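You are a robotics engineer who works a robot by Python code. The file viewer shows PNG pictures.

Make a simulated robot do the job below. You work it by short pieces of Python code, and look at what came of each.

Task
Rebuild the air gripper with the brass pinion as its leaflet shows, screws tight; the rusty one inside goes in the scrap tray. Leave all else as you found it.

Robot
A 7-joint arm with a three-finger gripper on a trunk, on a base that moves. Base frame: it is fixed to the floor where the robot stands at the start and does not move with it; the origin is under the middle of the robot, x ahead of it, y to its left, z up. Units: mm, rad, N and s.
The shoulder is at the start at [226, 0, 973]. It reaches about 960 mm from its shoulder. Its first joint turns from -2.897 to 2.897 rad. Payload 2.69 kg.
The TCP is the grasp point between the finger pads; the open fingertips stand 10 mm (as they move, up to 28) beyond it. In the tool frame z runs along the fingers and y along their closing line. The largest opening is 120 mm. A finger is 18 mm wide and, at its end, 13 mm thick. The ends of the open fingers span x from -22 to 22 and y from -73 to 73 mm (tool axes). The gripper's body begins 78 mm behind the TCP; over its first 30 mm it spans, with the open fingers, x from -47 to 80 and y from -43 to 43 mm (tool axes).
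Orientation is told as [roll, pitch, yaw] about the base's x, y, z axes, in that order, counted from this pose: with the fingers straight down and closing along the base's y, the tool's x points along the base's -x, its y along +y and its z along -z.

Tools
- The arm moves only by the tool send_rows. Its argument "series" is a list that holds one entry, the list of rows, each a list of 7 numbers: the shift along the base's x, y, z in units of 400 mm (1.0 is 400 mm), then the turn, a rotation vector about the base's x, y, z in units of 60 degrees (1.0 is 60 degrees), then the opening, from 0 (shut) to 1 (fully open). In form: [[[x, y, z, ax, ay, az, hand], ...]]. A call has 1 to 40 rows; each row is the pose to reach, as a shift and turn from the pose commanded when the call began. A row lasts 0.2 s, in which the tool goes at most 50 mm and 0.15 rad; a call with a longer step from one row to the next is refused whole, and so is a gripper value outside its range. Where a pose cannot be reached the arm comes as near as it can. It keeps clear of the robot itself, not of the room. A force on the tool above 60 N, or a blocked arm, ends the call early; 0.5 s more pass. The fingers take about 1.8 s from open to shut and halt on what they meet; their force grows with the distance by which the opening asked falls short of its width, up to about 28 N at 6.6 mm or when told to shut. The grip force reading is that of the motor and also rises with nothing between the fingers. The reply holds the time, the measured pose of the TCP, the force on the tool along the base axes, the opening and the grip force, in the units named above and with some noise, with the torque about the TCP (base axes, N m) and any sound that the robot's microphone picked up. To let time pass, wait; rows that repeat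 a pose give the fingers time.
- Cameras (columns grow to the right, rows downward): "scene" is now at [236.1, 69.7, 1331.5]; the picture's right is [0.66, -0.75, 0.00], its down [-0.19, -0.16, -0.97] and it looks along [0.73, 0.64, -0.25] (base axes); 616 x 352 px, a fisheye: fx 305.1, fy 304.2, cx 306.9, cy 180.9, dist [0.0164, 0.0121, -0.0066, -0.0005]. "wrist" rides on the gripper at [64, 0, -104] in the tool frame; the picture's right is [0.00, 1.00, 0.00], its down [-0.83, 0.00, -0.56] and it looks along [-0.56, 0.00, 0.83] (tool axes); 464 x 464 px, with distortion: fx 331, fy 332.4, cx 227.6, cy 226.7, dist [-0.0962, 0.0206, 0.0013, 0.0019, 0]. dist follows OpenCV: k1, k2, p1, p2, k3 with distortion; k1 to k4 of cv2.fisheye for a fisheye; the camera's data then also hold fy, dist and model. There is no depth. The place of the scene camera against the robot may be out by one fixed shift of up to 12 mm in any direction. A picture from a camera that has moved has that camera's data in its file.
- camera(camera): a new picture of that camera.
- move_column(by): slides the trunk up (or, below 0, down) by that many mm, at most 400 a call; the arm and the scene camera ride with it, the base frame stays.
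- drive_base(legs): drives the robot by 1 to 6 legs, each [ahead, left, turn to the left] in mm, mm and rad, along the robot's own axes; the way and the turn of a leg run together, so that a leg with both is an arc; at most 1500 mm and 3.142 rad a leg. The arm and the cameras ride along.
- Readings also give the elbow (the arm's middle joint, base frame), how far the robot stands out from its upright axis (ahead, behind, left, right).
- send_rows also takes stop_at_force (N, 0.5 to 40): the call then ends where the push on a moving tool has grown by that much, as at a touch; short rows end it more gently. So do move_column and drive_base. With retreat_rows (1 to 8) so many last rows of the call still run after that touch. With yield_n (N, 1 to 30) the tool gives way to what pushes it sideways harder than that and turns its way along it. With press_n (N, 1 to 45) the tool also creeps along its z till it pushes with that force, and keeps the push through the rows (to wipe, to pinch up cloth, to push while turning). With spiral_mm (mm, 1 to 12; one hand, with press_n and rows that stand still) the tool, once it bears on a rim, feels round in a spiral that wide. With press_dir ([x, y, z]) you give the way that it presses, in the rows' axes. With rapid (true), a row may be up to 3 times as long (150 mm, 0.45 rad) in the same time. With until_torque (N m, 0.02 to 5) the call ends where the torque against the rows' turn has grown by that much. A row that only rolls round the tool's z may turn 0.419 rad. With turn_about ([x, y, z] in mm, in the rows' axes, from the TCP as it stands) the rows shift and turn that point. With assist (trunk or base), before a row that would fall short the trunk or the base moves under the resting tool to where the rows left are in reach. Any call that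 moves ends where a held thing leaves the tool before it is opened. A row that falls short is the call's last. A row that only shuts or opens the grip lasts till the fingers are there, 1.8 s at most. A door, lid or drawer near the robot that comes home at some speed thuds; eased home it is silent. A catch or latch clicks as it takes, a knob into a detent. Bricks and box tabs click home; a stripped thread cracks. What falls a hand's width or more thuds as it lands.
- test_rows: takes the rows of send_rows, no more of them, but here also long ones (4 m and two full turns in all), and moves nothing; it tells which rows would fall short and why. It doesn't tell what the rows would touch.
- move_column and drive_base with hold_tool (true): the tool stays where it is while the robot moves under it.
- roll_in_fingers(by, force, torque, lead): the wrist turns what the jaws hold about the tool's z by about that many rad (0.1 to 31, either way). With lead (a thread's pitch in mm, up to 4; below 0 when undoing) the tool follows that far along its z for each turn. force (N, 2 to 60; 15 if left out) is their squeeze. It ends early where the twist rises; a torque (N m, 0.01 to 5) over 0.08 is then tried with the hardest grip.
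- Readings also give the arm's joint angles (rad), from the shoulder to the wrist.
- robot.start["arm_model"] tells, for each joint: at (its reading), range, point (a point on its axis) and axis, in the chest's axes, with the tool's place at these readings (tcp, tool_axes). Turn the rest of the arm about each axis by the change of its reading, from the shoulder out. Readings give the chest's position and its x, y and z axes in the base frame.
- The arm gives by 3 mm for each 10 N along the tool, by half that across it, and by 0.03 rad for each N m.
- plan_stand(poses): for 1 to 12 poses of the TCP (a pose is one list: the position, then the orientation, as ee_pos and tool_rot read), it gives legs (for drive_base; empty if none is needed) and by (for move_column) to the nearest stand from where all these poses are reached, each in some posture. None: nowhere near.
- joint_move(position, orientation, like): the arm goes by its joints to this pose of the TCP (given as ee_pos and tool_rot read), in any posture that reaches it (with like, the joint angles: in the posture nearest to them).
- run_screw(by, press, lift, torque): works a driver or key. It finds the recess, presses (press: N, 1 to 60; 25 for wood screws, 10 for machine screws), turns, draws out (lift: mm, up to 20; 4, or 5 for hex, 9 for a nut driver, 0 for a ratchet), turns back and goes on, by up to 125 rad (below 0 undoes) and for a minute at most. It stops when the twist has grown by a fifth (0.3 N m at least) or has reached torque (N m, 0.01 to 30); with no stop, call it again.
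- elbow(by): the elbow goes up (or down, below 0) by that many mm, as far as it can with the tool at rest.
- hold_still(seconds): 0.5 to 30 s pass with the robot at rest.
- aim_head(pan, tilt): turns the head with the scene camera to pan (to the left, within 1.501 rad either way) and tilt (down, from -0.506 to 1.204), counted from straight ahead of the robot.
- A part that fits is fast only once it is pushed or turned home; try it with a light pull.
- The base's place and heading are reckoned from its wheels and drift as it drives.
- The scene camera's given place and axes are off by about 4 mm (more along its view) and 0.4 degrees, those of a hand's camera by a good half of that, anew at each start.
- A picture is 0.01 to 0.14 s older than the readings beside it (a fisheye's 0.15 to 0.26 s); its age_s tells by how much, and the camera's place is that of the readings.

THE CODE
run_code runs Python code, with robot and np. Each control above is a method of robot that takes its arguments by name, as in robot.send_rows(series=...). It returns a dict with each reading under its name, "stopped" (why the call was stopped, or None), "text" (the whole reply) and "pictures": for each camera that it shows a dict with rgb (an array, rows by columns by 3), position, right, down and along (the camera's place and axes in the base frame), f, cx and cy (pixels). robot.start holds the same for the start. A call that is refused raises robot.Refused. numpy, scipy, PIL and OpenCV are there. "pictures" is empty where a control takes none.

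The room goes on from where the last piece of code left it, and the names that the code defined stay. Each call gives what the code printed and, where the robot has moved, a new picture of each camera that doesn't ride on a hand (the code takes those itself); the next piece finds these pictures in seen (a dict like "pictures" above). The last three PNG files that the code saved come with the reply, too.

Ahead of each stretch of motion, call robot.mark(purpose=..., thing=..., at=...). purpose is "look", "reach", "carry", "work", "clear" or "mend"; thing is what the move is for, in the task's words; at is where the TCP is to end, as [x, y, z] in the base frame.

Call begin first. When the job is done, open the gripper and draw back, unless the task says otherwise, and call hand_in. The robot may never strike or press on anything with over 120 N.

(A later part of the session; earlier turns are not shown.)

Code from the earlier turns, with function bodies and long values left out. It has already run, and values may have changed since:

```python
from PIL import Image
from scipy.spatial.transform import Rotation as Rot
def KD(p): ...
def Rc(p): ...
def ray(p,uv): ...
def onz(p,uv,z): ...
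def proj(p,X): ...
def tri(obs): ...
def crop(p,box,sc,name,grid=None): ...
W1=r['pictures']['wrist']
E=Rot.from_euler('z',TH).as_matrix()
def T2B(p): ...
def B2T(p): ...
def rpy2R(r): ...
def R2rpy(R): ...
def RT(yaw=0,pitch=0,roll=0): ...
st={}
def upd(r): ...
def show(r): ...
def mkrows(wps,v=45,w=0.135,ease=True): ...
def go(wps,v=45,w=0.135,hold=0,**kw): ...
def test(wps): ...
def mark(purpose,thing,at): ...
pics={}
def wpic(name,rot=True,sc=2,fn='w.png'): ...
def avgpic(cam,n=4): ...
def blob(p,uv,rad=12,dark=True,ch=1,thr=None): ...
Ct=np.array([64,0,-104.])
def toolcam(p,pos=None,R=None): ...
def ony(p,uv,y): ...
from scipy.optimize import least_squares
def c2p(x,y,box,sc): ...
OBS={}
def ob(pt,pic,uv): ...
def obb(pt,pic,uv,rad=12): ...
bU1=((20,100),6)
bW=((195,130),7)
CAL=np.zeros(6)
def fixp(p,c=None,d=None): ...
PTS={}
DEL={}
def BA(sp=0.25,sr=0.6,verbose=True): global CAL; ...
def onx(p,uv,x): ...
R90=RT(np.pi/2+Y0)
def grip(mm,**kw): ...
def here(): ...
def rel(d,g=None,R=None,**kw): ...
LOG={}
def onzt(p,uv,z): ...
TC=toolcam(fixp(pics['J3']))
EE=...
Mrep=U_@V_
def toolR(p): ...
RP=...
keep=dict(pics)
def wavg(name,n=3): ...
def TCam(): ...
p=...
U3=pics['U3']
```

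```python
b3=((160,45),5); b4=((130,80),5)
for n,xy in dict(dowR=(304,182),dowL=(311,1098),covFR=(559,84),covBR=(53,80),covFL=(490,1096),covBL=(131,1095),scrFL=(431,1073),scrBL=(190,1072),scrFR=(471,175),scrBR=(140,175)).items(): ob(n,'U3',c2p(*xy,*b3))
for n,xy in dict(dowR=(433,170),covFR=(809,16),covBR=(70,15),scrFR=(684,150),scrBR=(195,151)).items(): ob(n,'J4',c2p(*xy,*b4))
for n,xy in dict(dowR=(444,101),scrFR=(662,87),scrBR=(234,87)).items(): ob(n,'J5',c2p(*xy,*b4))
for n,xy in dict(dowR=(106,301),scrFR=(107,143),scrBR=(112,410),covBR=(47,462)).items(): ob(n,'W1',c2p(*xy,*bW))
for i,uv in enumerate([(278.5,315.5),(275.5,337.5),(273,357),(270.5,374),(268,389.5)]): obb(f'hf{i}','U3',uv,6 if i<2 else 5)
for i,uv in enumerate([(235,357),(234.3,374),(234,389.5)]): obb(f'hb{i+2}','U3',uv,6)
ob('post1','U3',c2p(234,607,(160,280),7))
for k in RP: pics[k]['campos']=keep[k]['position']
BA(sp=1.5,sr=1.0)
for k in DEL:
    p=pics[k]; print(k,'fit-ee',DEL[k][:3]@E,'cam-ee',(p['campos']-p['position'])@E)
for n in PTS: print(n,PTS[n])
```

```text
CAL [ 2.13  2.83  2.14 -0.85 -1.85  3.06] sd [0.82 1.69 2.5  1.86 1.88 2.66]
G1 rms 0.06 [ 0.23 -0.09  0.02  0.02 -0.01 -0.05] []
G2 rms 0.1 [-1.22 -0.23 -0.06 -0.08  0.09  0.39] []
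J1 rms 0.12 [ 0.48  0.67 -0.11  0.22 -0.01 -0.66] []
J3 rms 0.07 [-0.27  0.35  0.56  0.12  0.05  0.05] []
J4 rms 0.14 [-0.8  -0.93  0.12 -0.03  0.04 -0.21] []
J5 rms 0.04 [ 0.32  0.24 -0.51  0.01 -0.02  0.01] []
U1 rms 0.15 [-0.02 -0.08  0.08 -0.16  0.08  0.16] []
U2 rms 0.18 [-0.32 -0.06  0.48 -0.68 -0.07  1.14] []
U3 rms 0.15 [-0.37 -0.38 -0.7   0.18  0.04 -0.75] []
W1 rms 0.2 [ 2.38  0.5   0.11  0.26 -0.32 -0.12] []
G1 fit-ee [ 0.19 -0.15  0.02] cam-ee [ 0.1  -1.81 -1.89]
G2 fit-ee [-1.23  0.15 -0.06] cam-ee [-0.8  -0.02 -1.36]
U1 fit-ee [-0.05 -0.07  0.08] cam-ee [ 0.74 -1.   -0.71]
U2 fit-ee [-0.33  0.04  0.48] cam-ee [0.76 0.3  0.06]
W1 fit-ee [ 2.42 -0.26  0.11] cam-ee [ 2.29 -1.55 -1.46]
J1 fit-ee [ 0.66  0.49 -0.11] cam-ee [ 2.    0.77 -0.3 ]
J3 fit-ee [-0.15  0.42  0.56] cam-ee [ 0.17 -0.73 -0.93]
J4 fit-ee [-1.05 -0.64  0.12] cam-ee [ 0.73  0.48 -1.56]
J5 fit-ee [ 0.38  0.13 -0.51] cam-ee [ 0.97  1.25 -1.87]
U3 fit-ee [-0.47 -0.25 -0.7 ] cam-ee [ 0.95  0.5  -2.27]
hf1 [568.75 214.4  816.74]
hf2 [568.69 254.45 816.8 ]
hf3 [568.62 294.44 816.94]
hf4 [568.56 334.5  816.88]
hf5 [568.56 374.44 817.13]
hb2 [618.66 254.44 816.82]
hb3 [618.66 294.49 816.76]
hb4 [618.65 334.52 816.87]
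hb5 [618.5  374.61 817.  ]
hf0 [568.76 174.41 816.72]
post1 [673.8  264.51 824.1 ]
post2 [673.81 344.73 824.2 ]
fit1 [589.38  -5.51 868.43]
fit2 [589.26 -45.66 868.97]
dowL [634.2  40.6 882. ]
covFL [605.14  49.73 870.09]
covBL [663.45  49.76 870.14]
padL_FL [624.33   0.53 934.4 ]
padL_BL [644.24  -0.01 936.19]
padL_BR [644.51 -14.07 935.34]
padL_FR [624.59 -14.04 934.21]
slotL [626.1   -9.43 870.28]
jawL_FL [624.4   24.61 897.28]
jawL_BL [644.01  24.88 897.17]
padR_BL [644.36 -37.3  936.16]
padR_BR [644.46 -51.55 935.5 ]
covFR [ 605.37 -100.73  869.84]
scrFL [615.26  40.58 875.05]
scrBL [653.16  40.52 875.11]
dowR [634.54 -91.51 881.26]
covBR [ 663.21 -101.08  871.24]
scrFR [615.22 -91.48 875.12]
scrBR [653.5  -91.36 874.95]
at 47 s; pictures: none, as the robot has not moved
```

```python
for k in RP: pics[k]['Rt']=RT(RP[k][2],RP[k][1],RP[k][0]); pics[k]['pt']=T2B(EE[k]); pics[k]['ee']=np.array(EE[k])
ks=[k for k in pics if 'campos' in pics[k]]
DM=np.mean([pics[k]['Rt'].T@(pics[k]['campos']-pics[k]['pt'])-Ct for k in ks],0); print(DM)
def setpose(p):
    e=p['pt']+p['Rt']@Ct; d=p['campos']-e-p['Rt']@DM; p['d']=d; p['position']=e+0.5*d
for k in ks: setpose(pics[k])
def wavg(name,n=3):
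    p=avgpic('wrist',n); p['campos']=p['position']; p['ee']=here(); Rt=st['R']
    Rm=Rot.from_matrix(np.array([Rt,toolR(p)])).mean().as_matrix()
    p['right'],p['down'],p['along']=(Rm@Mrep).T; p['Rt']=Rm; p['pt']=st['p'].copy(); setpose(p); pics[name]=p; return p
def TCam(c=None):
    p=dict(pics['J3']); p['position']=Ct.copy(); p['right'],p['down'],p['along']=Mrep.T; return fixp(p,c)
FING=[((68.5,219),-9),((56.5,178),9),((394.5,145),22),((382,191),4),((377,209.5),-4),((366.5,246),-22)]
def BA(sp=0.5,sr=0.7,verbose=True):
    global CAL,TC
    names=[n for n in OBS if len(OBS[n])>=2]; pn=sorted({k for n in names for k in OBS[n]})
    X0=np.array([tri([(fixp(pics[k]),uv) for k,uv in OBS[n].items()])[0] for n in names])
    idx={k:[i for i,n in enumerate(names) if k in OBS[n]] for k in pn}
    uvs={k:np.array([OBS[names[i]][k] for i in idx[k]]) for k in pn}
    def f(x,det=False):
        c=x[:6]; D=x[6:6+6*len(pn)].reshape(-1,6); X=x[6+6*len(pn):].reshape(-1,3)
        res=[(proj(fixp(pics[k],c,D[j]),X[idx[k]])-uvs[k]) for j,k in enumerate(pn)]
        if det: return res
        t=TCam(c); F=np.array([onx(t,uv,xx) for uv,xx in FING])
        fr=np.r_[(F[:,2]-9.8)/0.6,(F[:2,1].mean()+F[2:,1].mean())/2/0.3]
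        return np.concatenate([r.ravel()/0.35 for r in res]+[fr,c[:3]/4,c[3:]/5,(D[:,:3]/sp).ravel(),(D[:,3:]/sr).ravel()])
    sol=least_squares(f,np.r_[CAL,np.zeros(6*len(pn)),X0.ravel()],loss='soft_l1',f_scale=2)
    x=sol.x; CAL=x[:6]; TC=TCam()
    print('CAL',CAL,TC['position'])
    for j,(k,r) in enumerate(zip(pn,f(x,True))):
        DEL[k]=x[6+6*j:12+6*j]
        if verbose: print(k,'rms',np.sqrt((r**2).mean()).round(2),DEL[k],[names[idx[k][i]] for i in range(len(r)) if np.abs(r[i]).max()>1])
    for n,X in zip(names,x[6+6*len(pn):].reshape(-1,3)): PTS[n]=B2T(X)
BA()
for n in PTS: print(n,PTS[n])
```

```text
[-0.53 -1.    1.23]
CAL [ 2.43  0.07  7.11 -0.76 -1.47  2.07] [ 60.01   2.46 -98.13]
G1 rms 0.07 [ 0.24 -0.1   0.17 -0.   -0.12 -0.08] []
G2 rms 0.1 [-0.5  -0.65 -0.13 -0.28  0.18  0.2 ] []
J1 rms 0.13 [ 0.19  0.44 -0.27  0.11 -0.12 -0.53] []
J3 rms 0.07 [-0.29  0.55  0.3   0.22  0.16 -0.05] []
J4 rms 0.14 [-0.49 -0.6   0.17 -0.12  0.11 -0.07] []
J5 rms 0.06 [ 0.59  0.09 -0.1   0.02 -0.15 -0.03] []
U1 rms 0.15 [-0.18 -0.16 -0.13 -0.06  0.11  0.  ] []
U2 rms 0.19 [-0.13  0.1  -0.1  -0.62 -0.02  0.98] []
U3 rms 0.16 [-0.15 -0.16 -0.11  0.14  0.07 -0.62] []
W1 rms 0.2 [ 0.99  0.43  0.21  0.38 -0.47 -0.1 ] []
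hf1 [568.48 214.52 811.42]
hf2 [568.38 254.47 811.53]
hf3 [568.28 294.35 811.69]
hf4 [568.19 334.28 811.64]
hf5 [568.14 374.09 811.9 ]
hb2 [618.23 254.51 811.54]
hb3 [618.17 294.44 811.53]
hb4 [618.12 334.34 811.64]
hb5 [617.92 374.31 811.81]
hf0 [568.52 174.62 811.31]
post1 [673.25 264.61 818.78]
post2 [673.15 344.61 818.92]
fit1 [589.24  -5.15 863.07]
fit2 [589.15 -45.28 863.6 ]
dowL [633.97  40.96 876.64]
covFL [604.93  50.05 864.73]
covBL [663.17  50.13 864.79]
padL_FL [624.14   0.92 928.98]
padL_BL [644.02   0.41 930.77]
padL_BR [644.31 -13.63 929.92]
padL_FR [624.41 -13.63 928.8 ]
slotL [625.93  -9.02 864.89]
jawL_FL [624.19  24.98 891.89]
jawL_BL [643.78  25.26 891.78]
padR_BL [644.18 -36.85 930.74]
padR_BR [644.29 -51.07 930.08]
covFR [ 605.36 -100.22  864.45]
scrFL [615.05  40.92 869.68]
scrBL [652.9   40.89 869.76]
dowR [634.45 -90.98 875.87]
covBR [ 663.07 -100.5   865.91]
scrFR [615.17 -90.96 869.7 ]
scrBR [653.38 -90.8  869.58]
at 47 s; pictures: none, as the robot has not moved
```

```python
mark('carry','right jaw',(673.2,265.2,840))
go([((633,-62,950),R90,None),((640,60,965),R90,None),((668,235,925),R90,None),((672.6,264.6,890),R90,None),((672.6,264.6,862),R90,None)],v=[25,48,48,35,20])
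```

```text
t 50.5 T [673.  265.8 862.4] rpy [-0.003  0.001  1.575] F [-0.6 -0.3  0.3] M [-0.04  0.    0.01] w 20.2 g 28.4 stop None
   > joints allow a turn about the tool's z of: [1.745, -4.189]
   q [-1.391, 1.663, 1.484, 1.724, 1.464, 1.639, 1.232] elb [ 325.  350. 1071.]
at 51 s; pictures: scene
```

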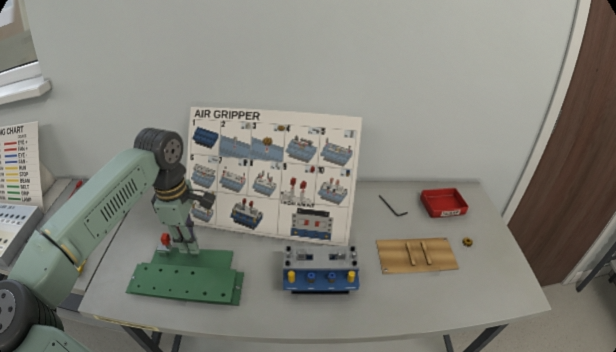

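```python
rel((0,-0.2,-25),v=4,stop_at_force=5)
```

```text
t 52.1 T [673.1 264.9 855.4] rpy [-0.002  0.005  1.573] F [ 0.6 -0.7  1.1] M [0.01 0.04 0.01] w 20.2 g 28.4 stop stopped in row 5: the force on the tool changed by as much as was asked; the commanded pose now lies on the row's line, as far along as the tool got
   > joints allow a turn about the tool's z of: [1.745, -4.189]
   > stopped in row 5: the force on the tool changed by as much as was asked; the commanded pose now lies on the row's line, as far along as the tool got
   q [-1.393, 1.656, 1.494, 1.731, 1.473, 1.63, 1.229] elb [ 323.  352. 1064.]
at 52 s; pictures: scene
```

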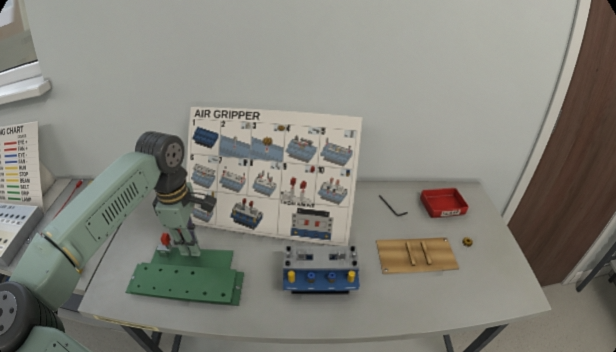

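```python
p=wavg('J6',2); crop(p,(0,0,464,464),2,'a.png',20)
def spiral(n=8,mm=3,rows=5,**kw):
    r=robot.send_rows(series=[[[0,0,0,0,0,0,st['g']]]*rows],press_n=n,spiral_mm=mm,**kw); return show(r)
spiral(8,3)
```

```text
t 59.9 T [672.5 265.6 840.3] rpy [ 0.011 -0.01   1.569] F [-0.9 -1.1  0.1] M [0.01 0.01 0.  ] w 20.2 g 27.5 stop stopped in row 5: it sank and bears again, or is held from two sides; the commanded pose is now the measured one
   > mean force: [-1.76, 0.28, 6.07]
   > joints allow a turn about the tool's z of: [1.745, -4.189]
   > the tool went since the first touch: [-0.3, 1.4, -16.0]
   > stopped in row 5: it sank and bears again, or is held from two sides; the commanded pose is now the measured one
   q [-1.386, 1.646, 1.527, 1.731, 1.497, 1.616, 1.23] elb [ 325.  352. 1061.]
at 60 s; pictures: scene, a.png
```

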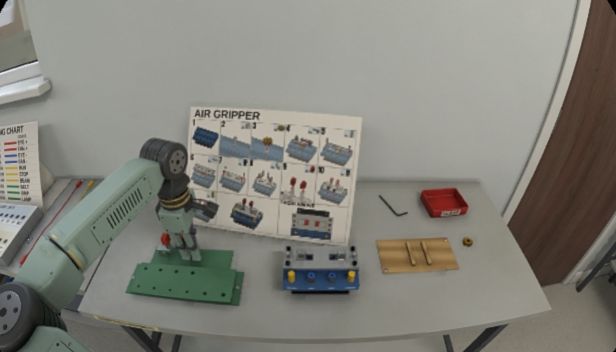

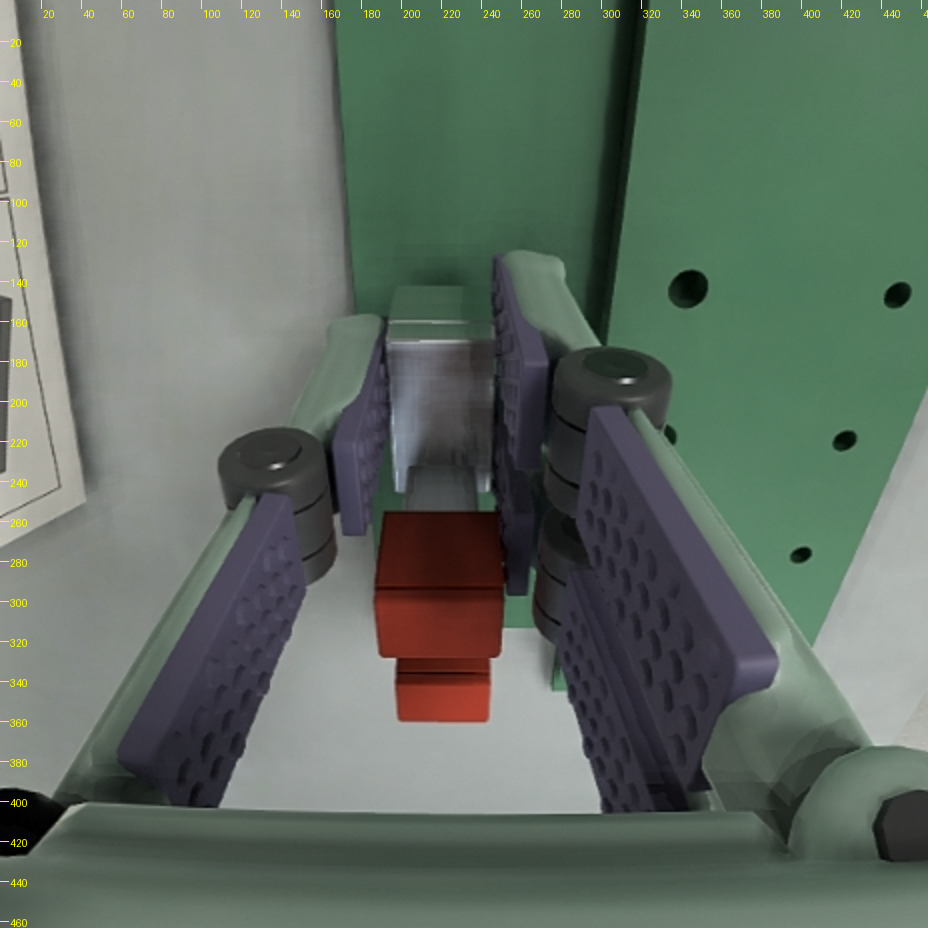

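```python
import time
LOG['jawR_park']=(here(),st['R'].copy())
t0=time.time()
mark('clear','right jaw',(672.5,265.6,900))
grip(36)
print(time.time()-t0)
ob('silR','U1',c2p(109,221,*bU1)); ob('silR','U3',c2p(688,246,*b3)); ob('silR','J5',c2p(932,178,*b4))
ob('silL','U1',c2p(1101,211,*bU1))
crop(W1,(195,90,375,150),7,'a.png',10)
for n in ['silR']:
    X,e=tri([(fixp(pics[k],None,DEL[k]),uv) for k,uv in OBS[n].items()]); print(n,B2T(X),e)
L2=pics['L2']; im=Image.fromarray(L2['rgb']).rotate(180)
im.crop((225,205,285,245)).resize((900,600),Image.BICUBIC).save('b.png')
im=Image.fromarray(pics['L1']['rgb']).rotate(180)
im.crop((135,120,395,260)).resize((1560,840),Image.BICUBIC).save('c.png')
```

```text
t 60.6 T [672.3 265.8 838.8] rpy [ 0.011 -0.01   1.569] F [-0.2  0.3 -1.1] M [0.   0.   0.01] w 36.5 g 0.1 stop None
   > mean force: [0.07, 0.0, 0.25]
   > joints allow a turn about the tool's z of: [1.745, -4.189]
   q [-1.386, 1.644, 1.527, 1.733, 1.499, 1.614, 1.23] elb [ 325.  353. 1060.]
0.6068806648254395
silR [589.31 -83.24 869.14] [array([0.3, 0.4]), array([ 0. , -0.1]), array([ 0.7, -0.3])]
at 61 s; pictures: scene, a.png, b.png, c.png
```

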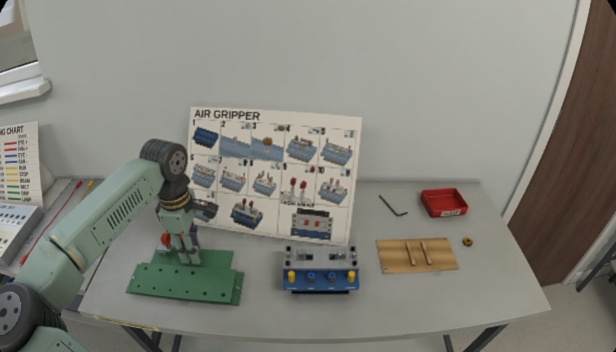

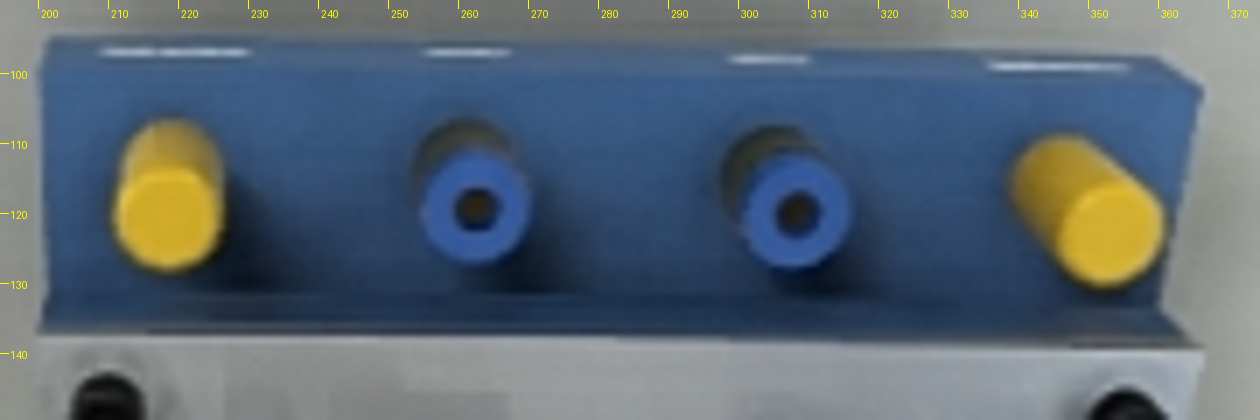

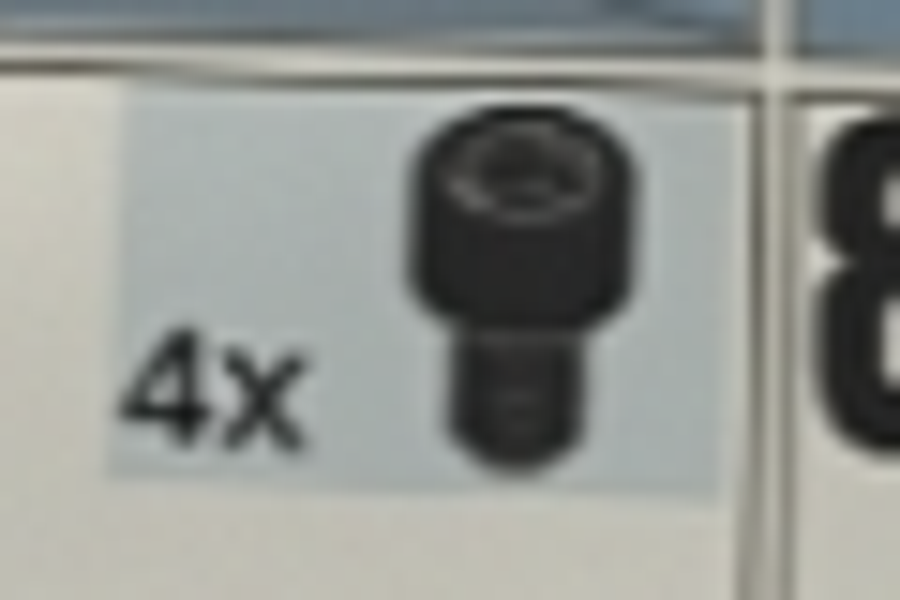

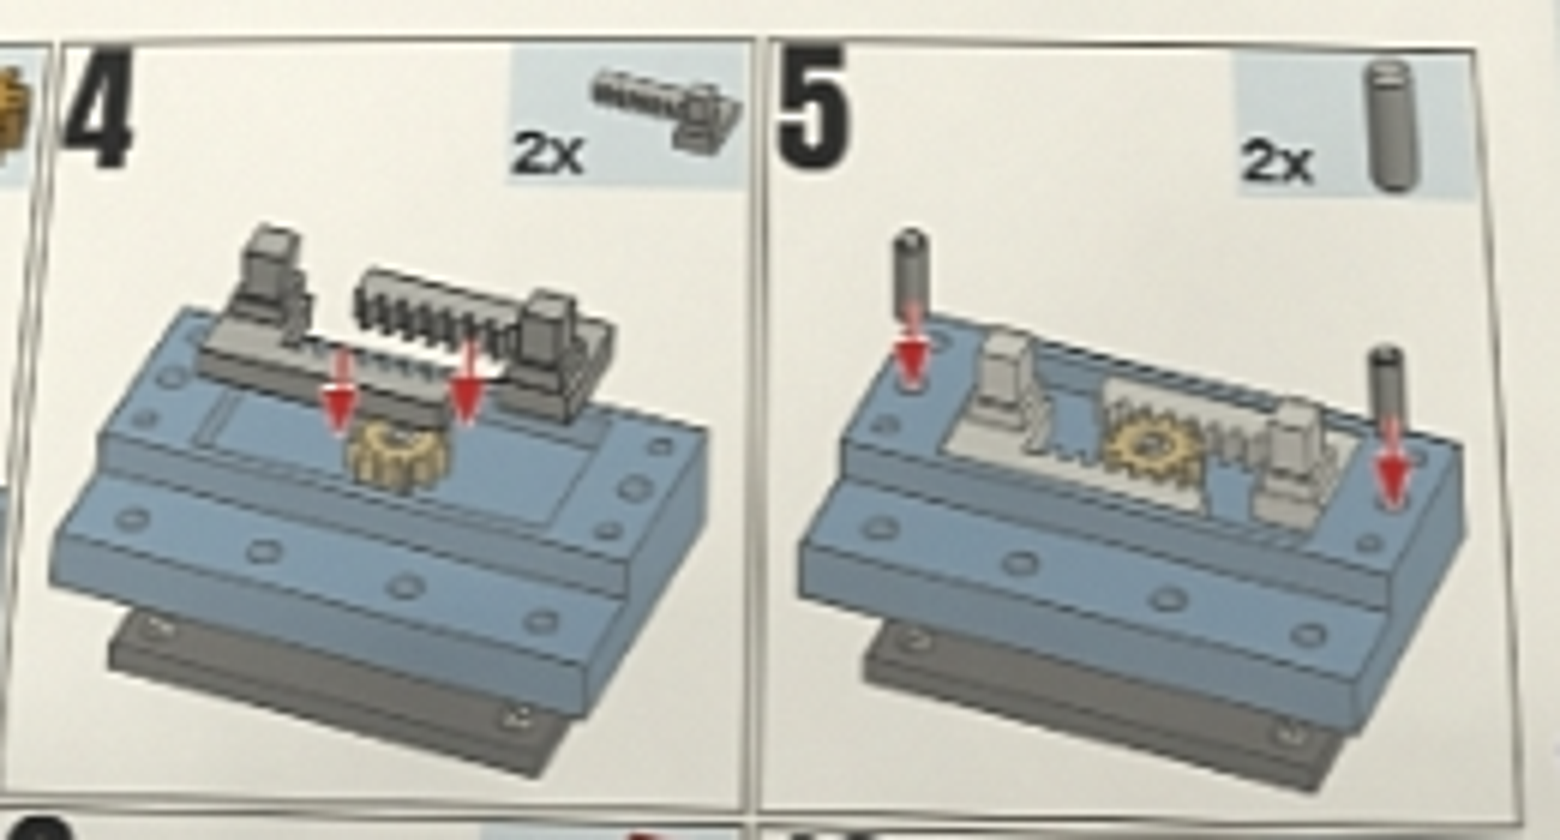

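```python
D=np.radians
SCR=dict(BL=np.array([653.1,40.9]),FL=np.array([615.1,40.9]),BR=np.array([653.3,-90.9]),FR=np.array([615.2,-90.9]))
def tcp_for(s,yaw,z,off=(0,1.0)):
    R=E.T@RT(yaw); v=R@np.array([off[0],off[1],0]); return np.array([s[0]-v[0],s[1]-v[1],z])
tgt=tcp_for(SCR['BL'],D(-38),920)
wp=[((672.4,265.7,885),R90,None),((665,200,935),RT(D(55)),30),((654,70,945),RT(D(-28)),18),(tgt,RT(D(-38)),18)]
test(wp+[(tcp_for(SCR['BL'],D(-41),893),RT(D(-41)),None)])
mark('reach','back left screw',tcp_for(SCR['BL'],D(-38),893.5))
go(wp,v=[25,45,45,25])
p=wavg('S1'); crop(p,(100,60,360,320),4,'a.png',20)
```

```text
every row is in reach
t 65.4 T [653.5  40.1 918.9] rpy [ 0.001  0.002 -0.66 ] F [ 0.4 -0.3  0.6] M [-0.01  0.01  0.01] w 17.5 g 0.0 stop None
   > joints allow a turn about the tool's z of: [0.175, -5.934]
   q [-1.098, 1.707, 1.332, 2.009, 1.342, 1.728, 2.862] elb [ 419.  307. 1091.]
at 65 s; pictures: scene, a.png
```

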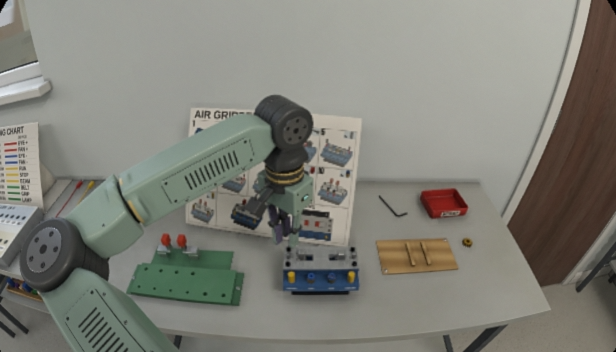

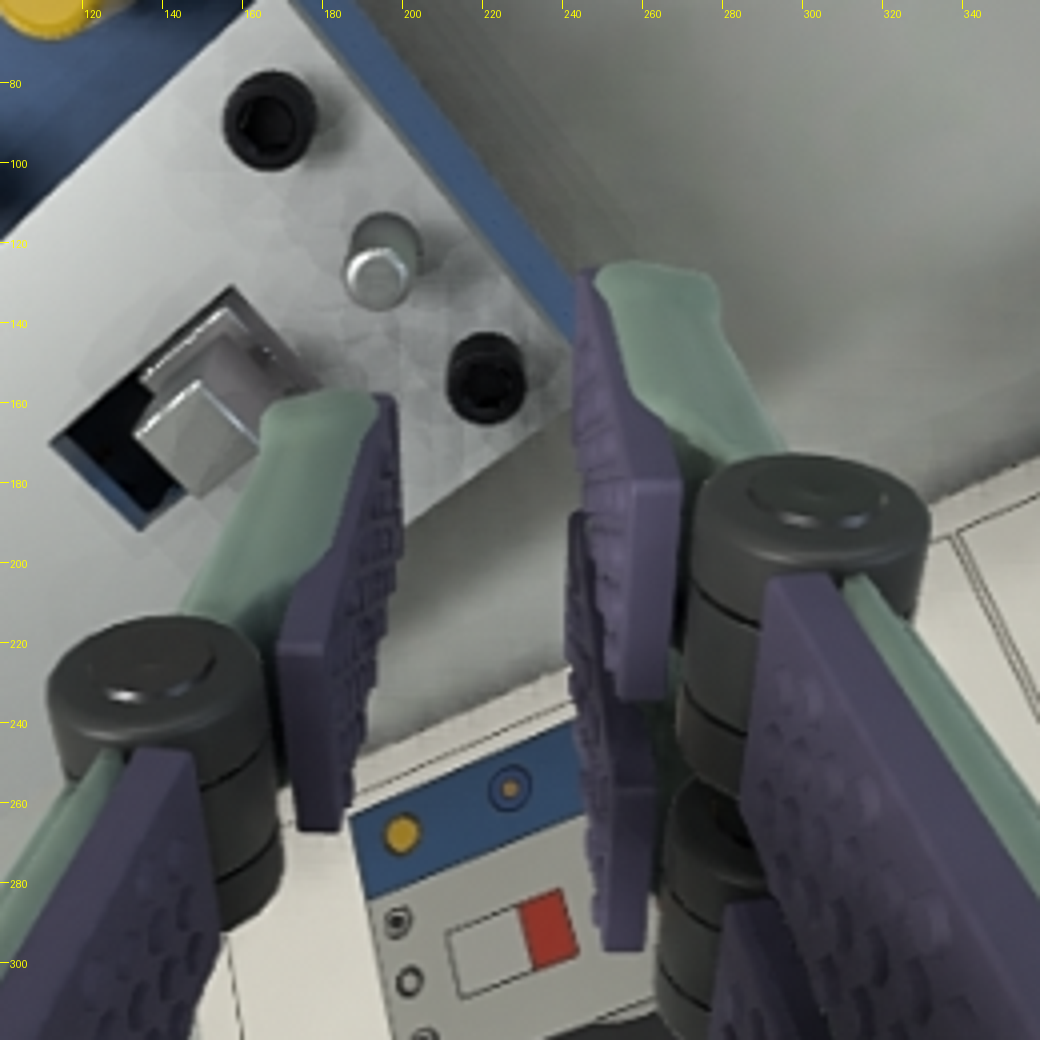

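```python
bS=((100,60),4)
crop(pics['S1'],(140,65,250,190),9,'a.png',10)
def gam(p,g=0.5):
    q=dict(p); q['rgb']=(255*(p['rgb']/255.)**g).astype(np.uint8); return q
crop(gam(pics['S1']),(140,65,250,190),9,'b.png',10)
for uv,x in [((199.8,196),-9),((198.3,158),9),((243,127),22),((241.3,187),-4),((240.7,222),-22)]: print(onx(TC,uv,x))
```

```text
[-9.   -9.36 28.86]
[ 9.   -9.14 27.71]
[22.    8.51 26.63]
[-4.    8.54 27.63]
[-22.     8.74  28.21]
at 65 s; pictures: a.png, b.png
```

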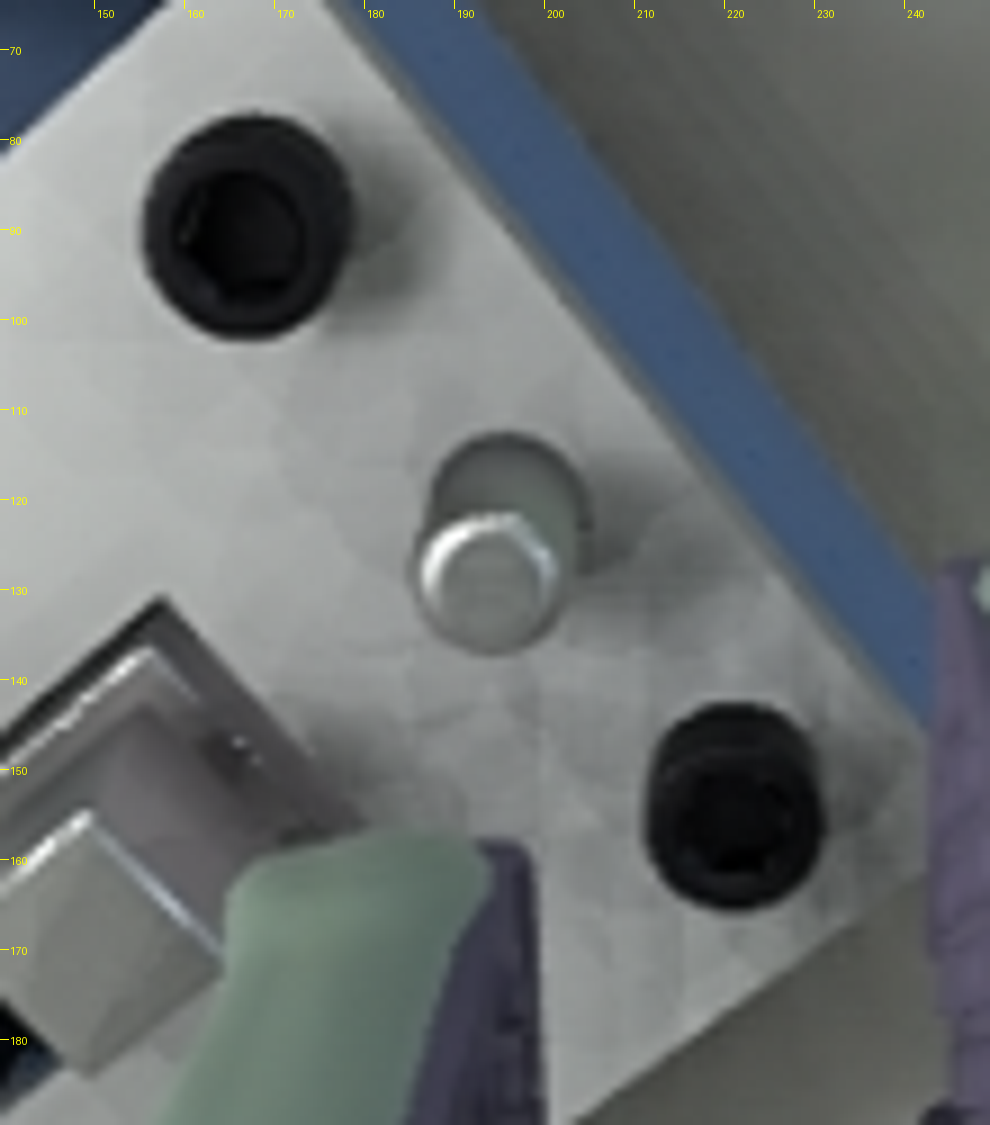

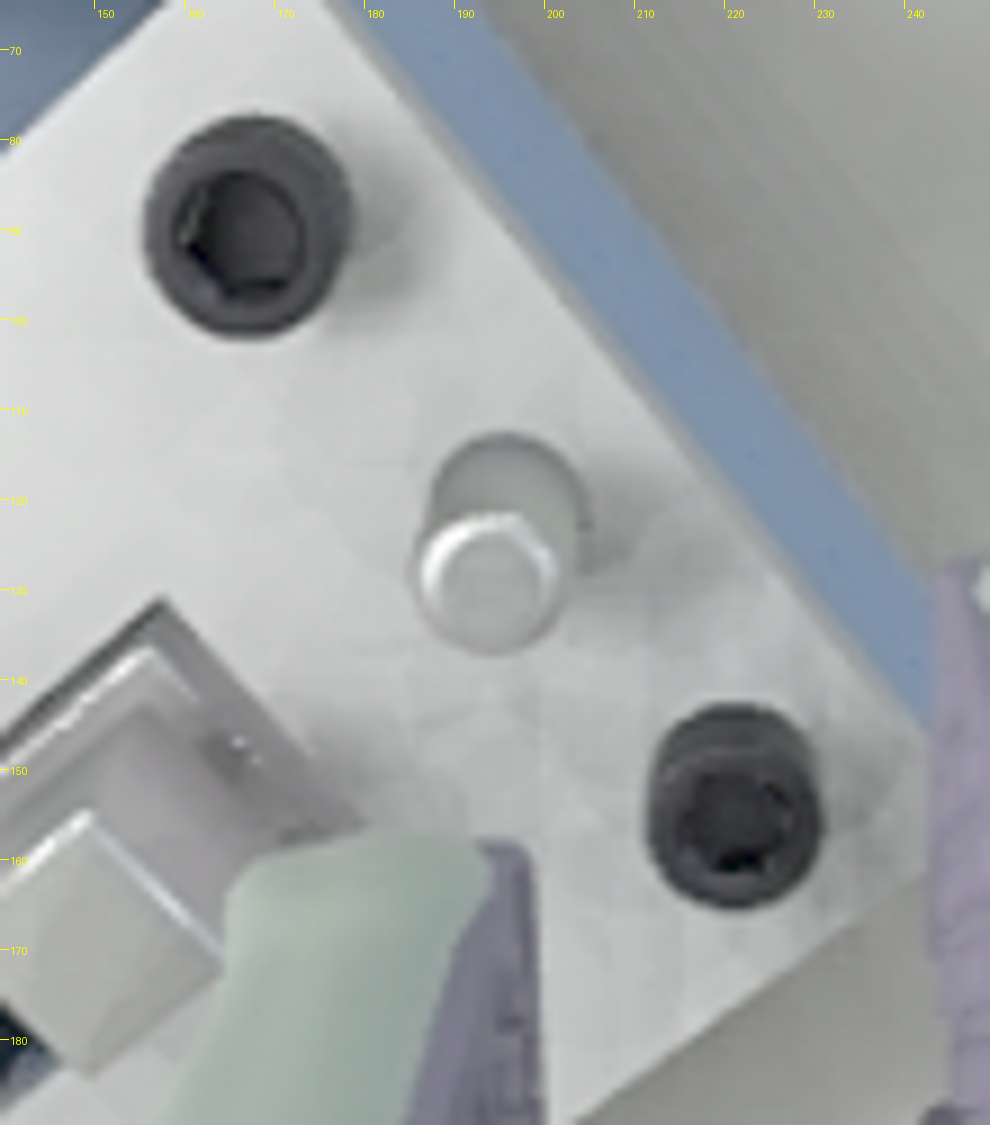

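```python
bs=((140,65),9)
ob('scrBL','S1',c2p(735,828,*bs)); ob('scrFL','S1',c2p(246,237,*bs)); ob('dowL','S1',c2p(490,585,*bs))
BA(verbose=False); print(DEL['S1'])
def intool(p,uv,z):
    """point on the level z, in the tool's axes, and in bench axes"""
    X=onz(fixp(p),uv,z); return p['Rt'].T@(X-(p['pt']+0.5*p['d'])),B2T(X)
for n in ['scrBL','dowL','scrFL']:
    print(n,PTS[n],intool(pics['S1'],OBS[n]['S1'],PTS[n][2]))
print(pics['S1']['d']@E)
```

```text
CAL [ 2.48  0.08  7.   -0.72 -1.4   2.15] [ 60.06   2.5  -98.23]
[ 0.03  0.3  -0.2   0.09  0.02  0.03]
scrBL [652.87  40.81 869.98] (array([ 0.61, -0.27, 50.29]), array([652.89,  40.43, 869.98]))
dowL [633.89  40.92 876.77] (array([ 15.79, -11.9 ,  43.52]), array([633.77,  40.57, 876.77]))
scrFL [614.96  40.9  869.79] (array([ 30.75, -23.55,  50.52]), array([614.8 ,  40.56, 869.79]))
[0.14 0.16 2.74]
at 65 s; pictures: none, as the robot has not moved
```

```python
def t2T(v): return E.T@st['R']@np.array(v,float)
rel(t2T((0.4,-0.8,0))+np.array([0,0,-17]),v=9,stop_at_force=4)
p=wavg('S2',2); crop(gam(p,0.6),(130,90,320,250),6,'a.png',10)
```

```text
t 66.8 T [651.7  39.  902. ] rpy [ 0.001  0.002 -0.658] F [ 0.2  0.  -0.2] M [0.02 0.03 0.01] w 17.5 g 0.0 stop None
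   > joints allow a turn about the tool's z of: [0.175, -5.934]
   q [-1.103, 1.686, 1.361, 2.028, 1.372, 1.707, 2.855] elb [ 420.  308. 1084.]
at 67 s; pictures: scene, a.png
```

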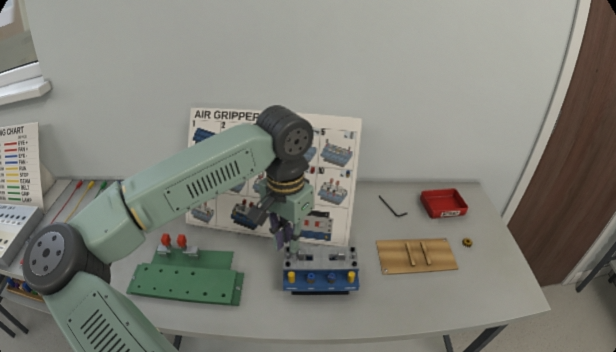

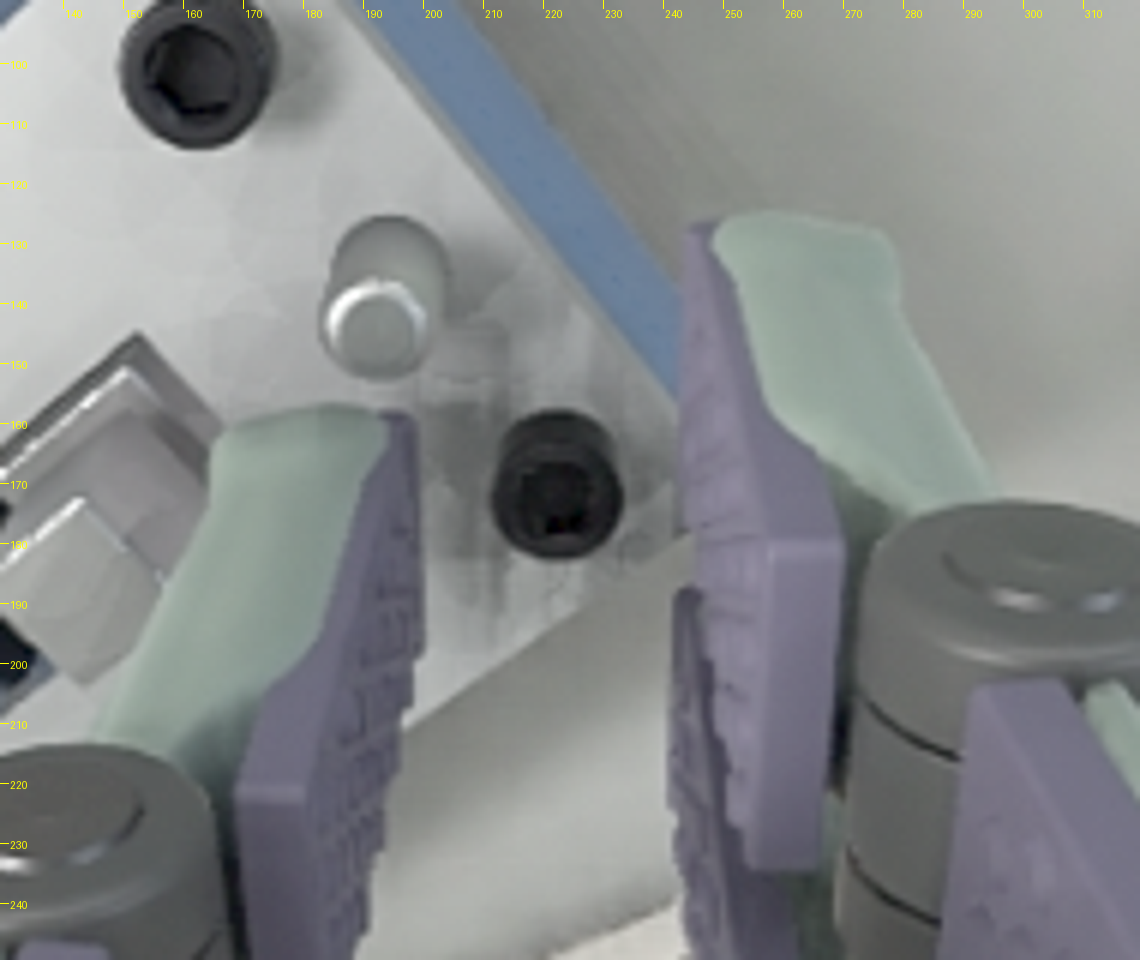

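```python
b2=((130,90),6)
p=pics['S2']; print(p['d']@E, intool(p,c2p(558,503,*b2),870.2), intool(p,c2p(377,332,*b2),876.7))
rel((0,0,-13),v=2.5,stop_at_force=3)
p=wavg('S3',2); crop(gam(p,0.6),(130,90,320,250),6,'a.png',10)
```

```text
[2.43 2.05 1.53] (array([ 0.03,  0.58, 32.57]), array([653.18,  40.56, 870.2 ])) (array([ 15.14, -11.05,  26.09]), array([634.12,  40.61, 876.7 ]))
t 68.8 T [651.7  41.2 894.3] rpy [-0.001  0.001 -0.658] F [-0.2  0.6  0.3] M [-0.04  0.05 -0.04] w 17.5 g 0.0 stop stopped in row 8: the force on the tool changed by as much as was asked; the commanded pose now lies on the row's line, as far along as the tool got
   > joints allow a turn about the tool's z of: [0.175, -5.934]
   > stopped in row 8: the force on the tool changed by as much as was asked; the commanded pose now lies on the row's line, as far along as the tool got
   q [-1.105, 1.676, 1.379, 2.035, 1.389, 1.695, 2.855] elb [ 418.  308. 1077.]
at 69 s; pictures: scene, a.png
```

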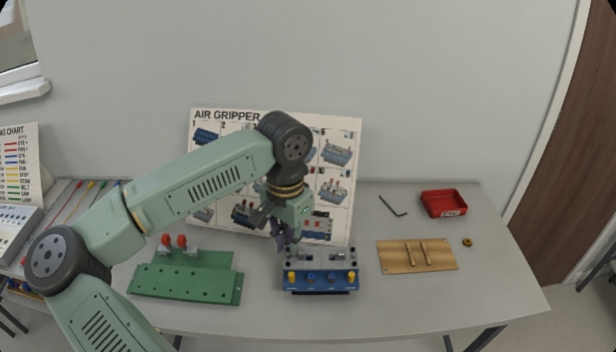

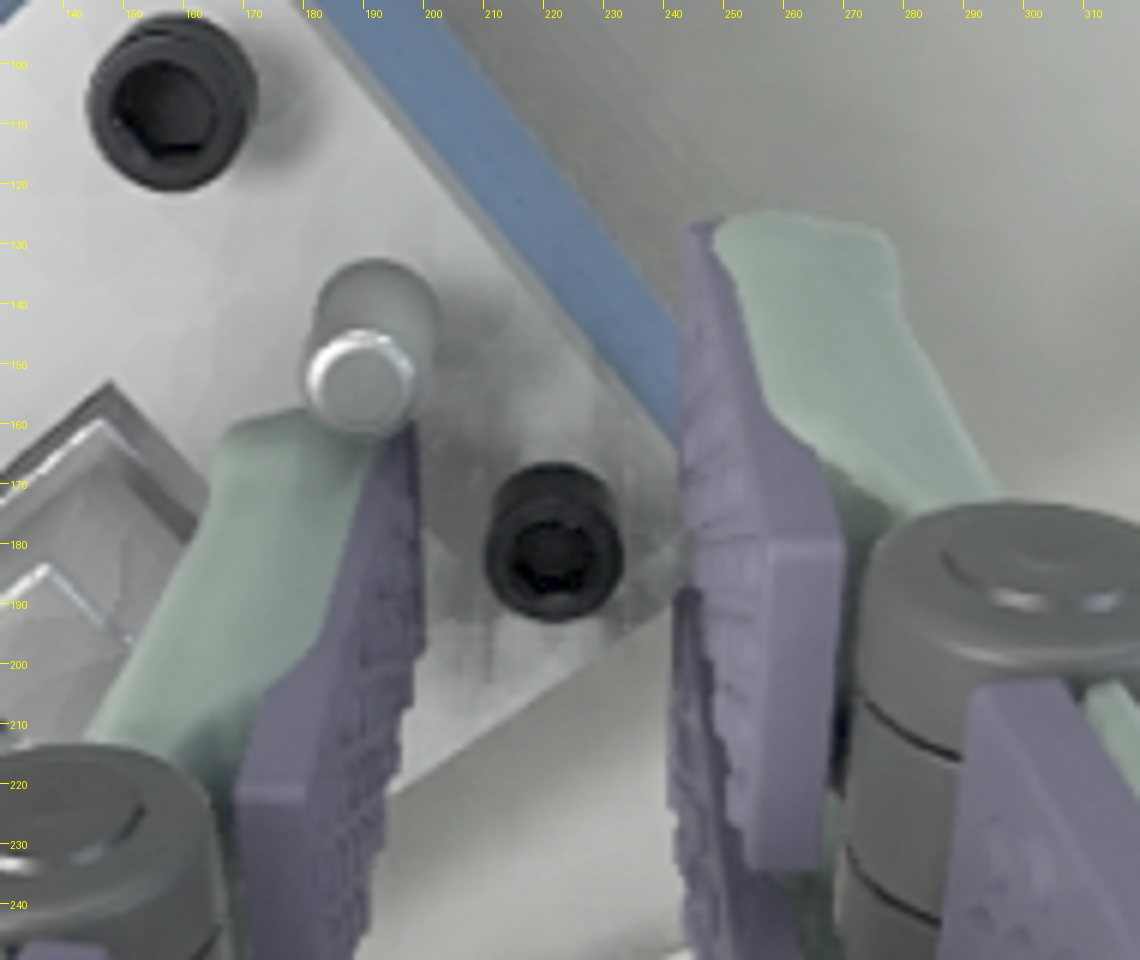

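```python
p=pics['S3']; print(p['d']@E, intool(p,c2p(554,561,*b2),870.2))
mark('work','back left screw',here())
def rows(rs,**kw):
    """rs: (dx,dy,dz in bench axes mm, yaw rad, opening mm)"""
    out=[[float(x) for x in list(E@np.array(r[:3],float)/400)+[0,0,r[3]/np.radians(60),r[4]/120.]] for r in rs]
    r=robot.send_rows(series=[out],**kw); st['g']=out[-1][6]; return upd(r)
show(rows([(0,0,0.4,0,0),(0,0,0.4,0,0),(0,0,0.4,0,0)]))
p=wavg('S4',2); crop(gam(p,0.5),(180,140,260,220),10,'a.png',10)
show(rows([(0,0,0,a,0) for a in (0.05,0.1,0.15,0.2,0.25)],until_torque=0.5))
p=wavg('S5',2); crop(gam(p,0.5),(180,140,260,220),10,'b.png',10)
```

```text
[1.45 0.11 0.2 ] (array([-0.44,  0.41, 24.2 ]), array([652.95,  41.33, 870.2 ]))
t 70.0 T [651.5  39.2 894.7] rpy [-0.005  0.    -0.67 ] F [-2.1 -2.4 -0.1] M [-0.11  0.06 -0.03] w 5.9 g 27.4 stop None
   > mean force: [-1.96, -2.85, 0.35]
   > joints allow a turn about the tool's z of: [0.175, -5.934]
   q [-1.105, 1.672, 1.377, 2.035, 1.388, 1.695, 2.866] elb [ 418.  308. 1077.]
t 71.4 T [651.8  38.8 894.9] rpy [-0.001  0.    -0.414] F [-2.6 -0.7 -0.3] M [-0.08  0.11  0.01] w 5.1 g 26.7 stop None
   > joints allow a turn about the tool's z of: [0.349, -5.76]
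   q [-1.107, 1.691, 1.388, 2.037, 1.379, 1.679, 2.615] elb [ 417.  313. 1087.]
at 71 s; pictures: scene, a.png, b.png
```

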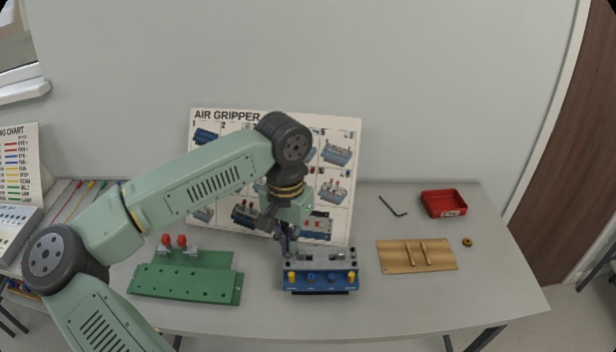

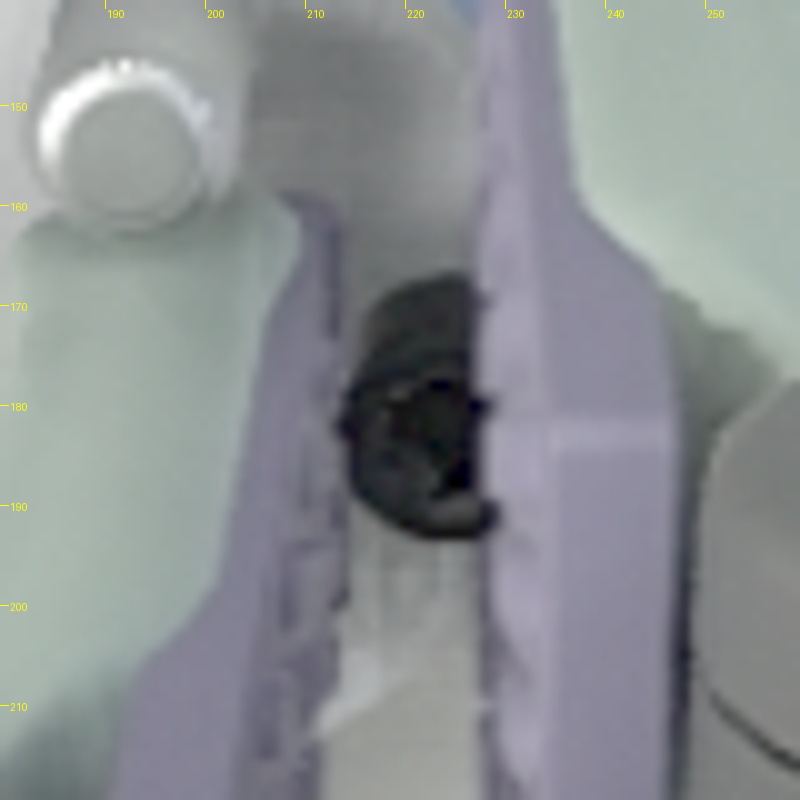

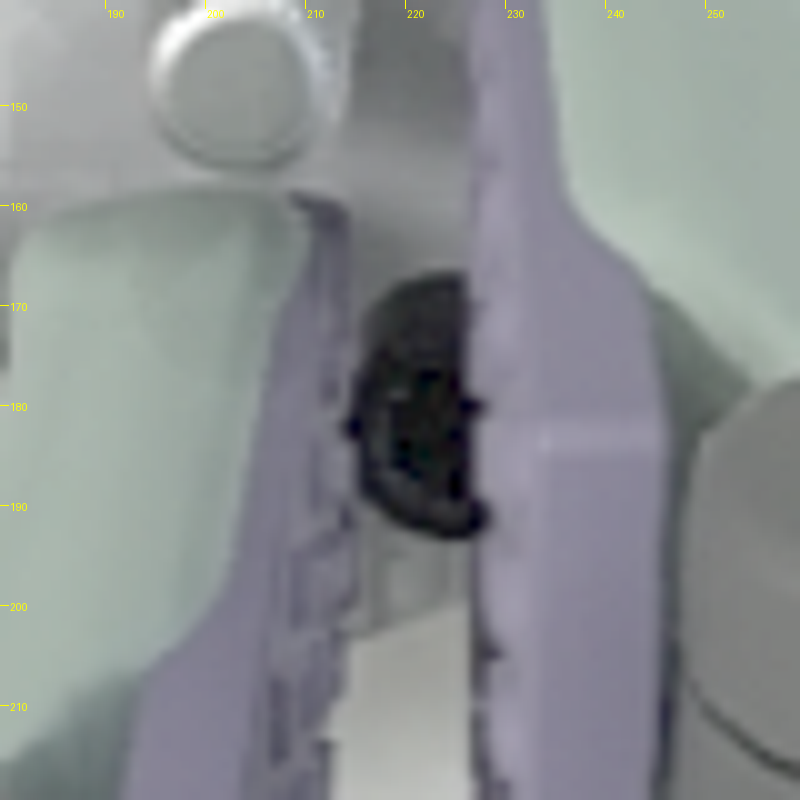

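```python
show(rows([(0,0,0,0.1,0),(0,0,0,0.2,0),(0,0,0,0.2,0),(0,0,0,0.2,0)],until_torque=0.5))
show(rows([(0,0,0,0,14),(0,0,0,-0.25,14),(0,0,0,-0.46,14)]))
p=wavg('S6',6); 
def side(ps,box,sc,fn,g=0.45):
    ims=[crop(gam(q,g),box,sc,fn,10) for q in ps]
    W=sum(i.width for i in ims); o=Image.new('RGB',(W,ims[0].height)); x=0
    for i in ims: o.paste(i,(x,0)); x+=i.width
    o.save(fn)
side([pics['S3'],p],(200,158,245,203),14,'a.png')
```

```text
t 72.2 T [653.5  39.1 893.3] rpy [-0.009  0.    -0.213] F [-2.9 -3.3 -0.6] M [-0.13  0.08  0.01] w 5.1 g 26.6 stop None
   > mean force: [-2.5, -4.01, -0.6]
   > joints allow a turn about the tool's z of: [0.524, -5.585]
   q [-1.112, 1.702, 1.395, 2.035, 1.368, 1.663, 2.417] elb [ 413.  309. 1088.]
t 73.9 T [653.4  39.3 893.2] rpy [-0.    -0.002 -0.675] F [-0.2  0.3 -1.1] M [-0.02  0.05 -0.05] w 14.2 g 0.0 stop None
   > joints allow a turn about the tool's z of: [0.175, -5.934]
   q [-1.107, 1.672, 1.375, 2.039, 1.391, 1.693, 2.869] elb [ 413.  311. 1077.]
at 74 s; pictures: scene, a.png
```

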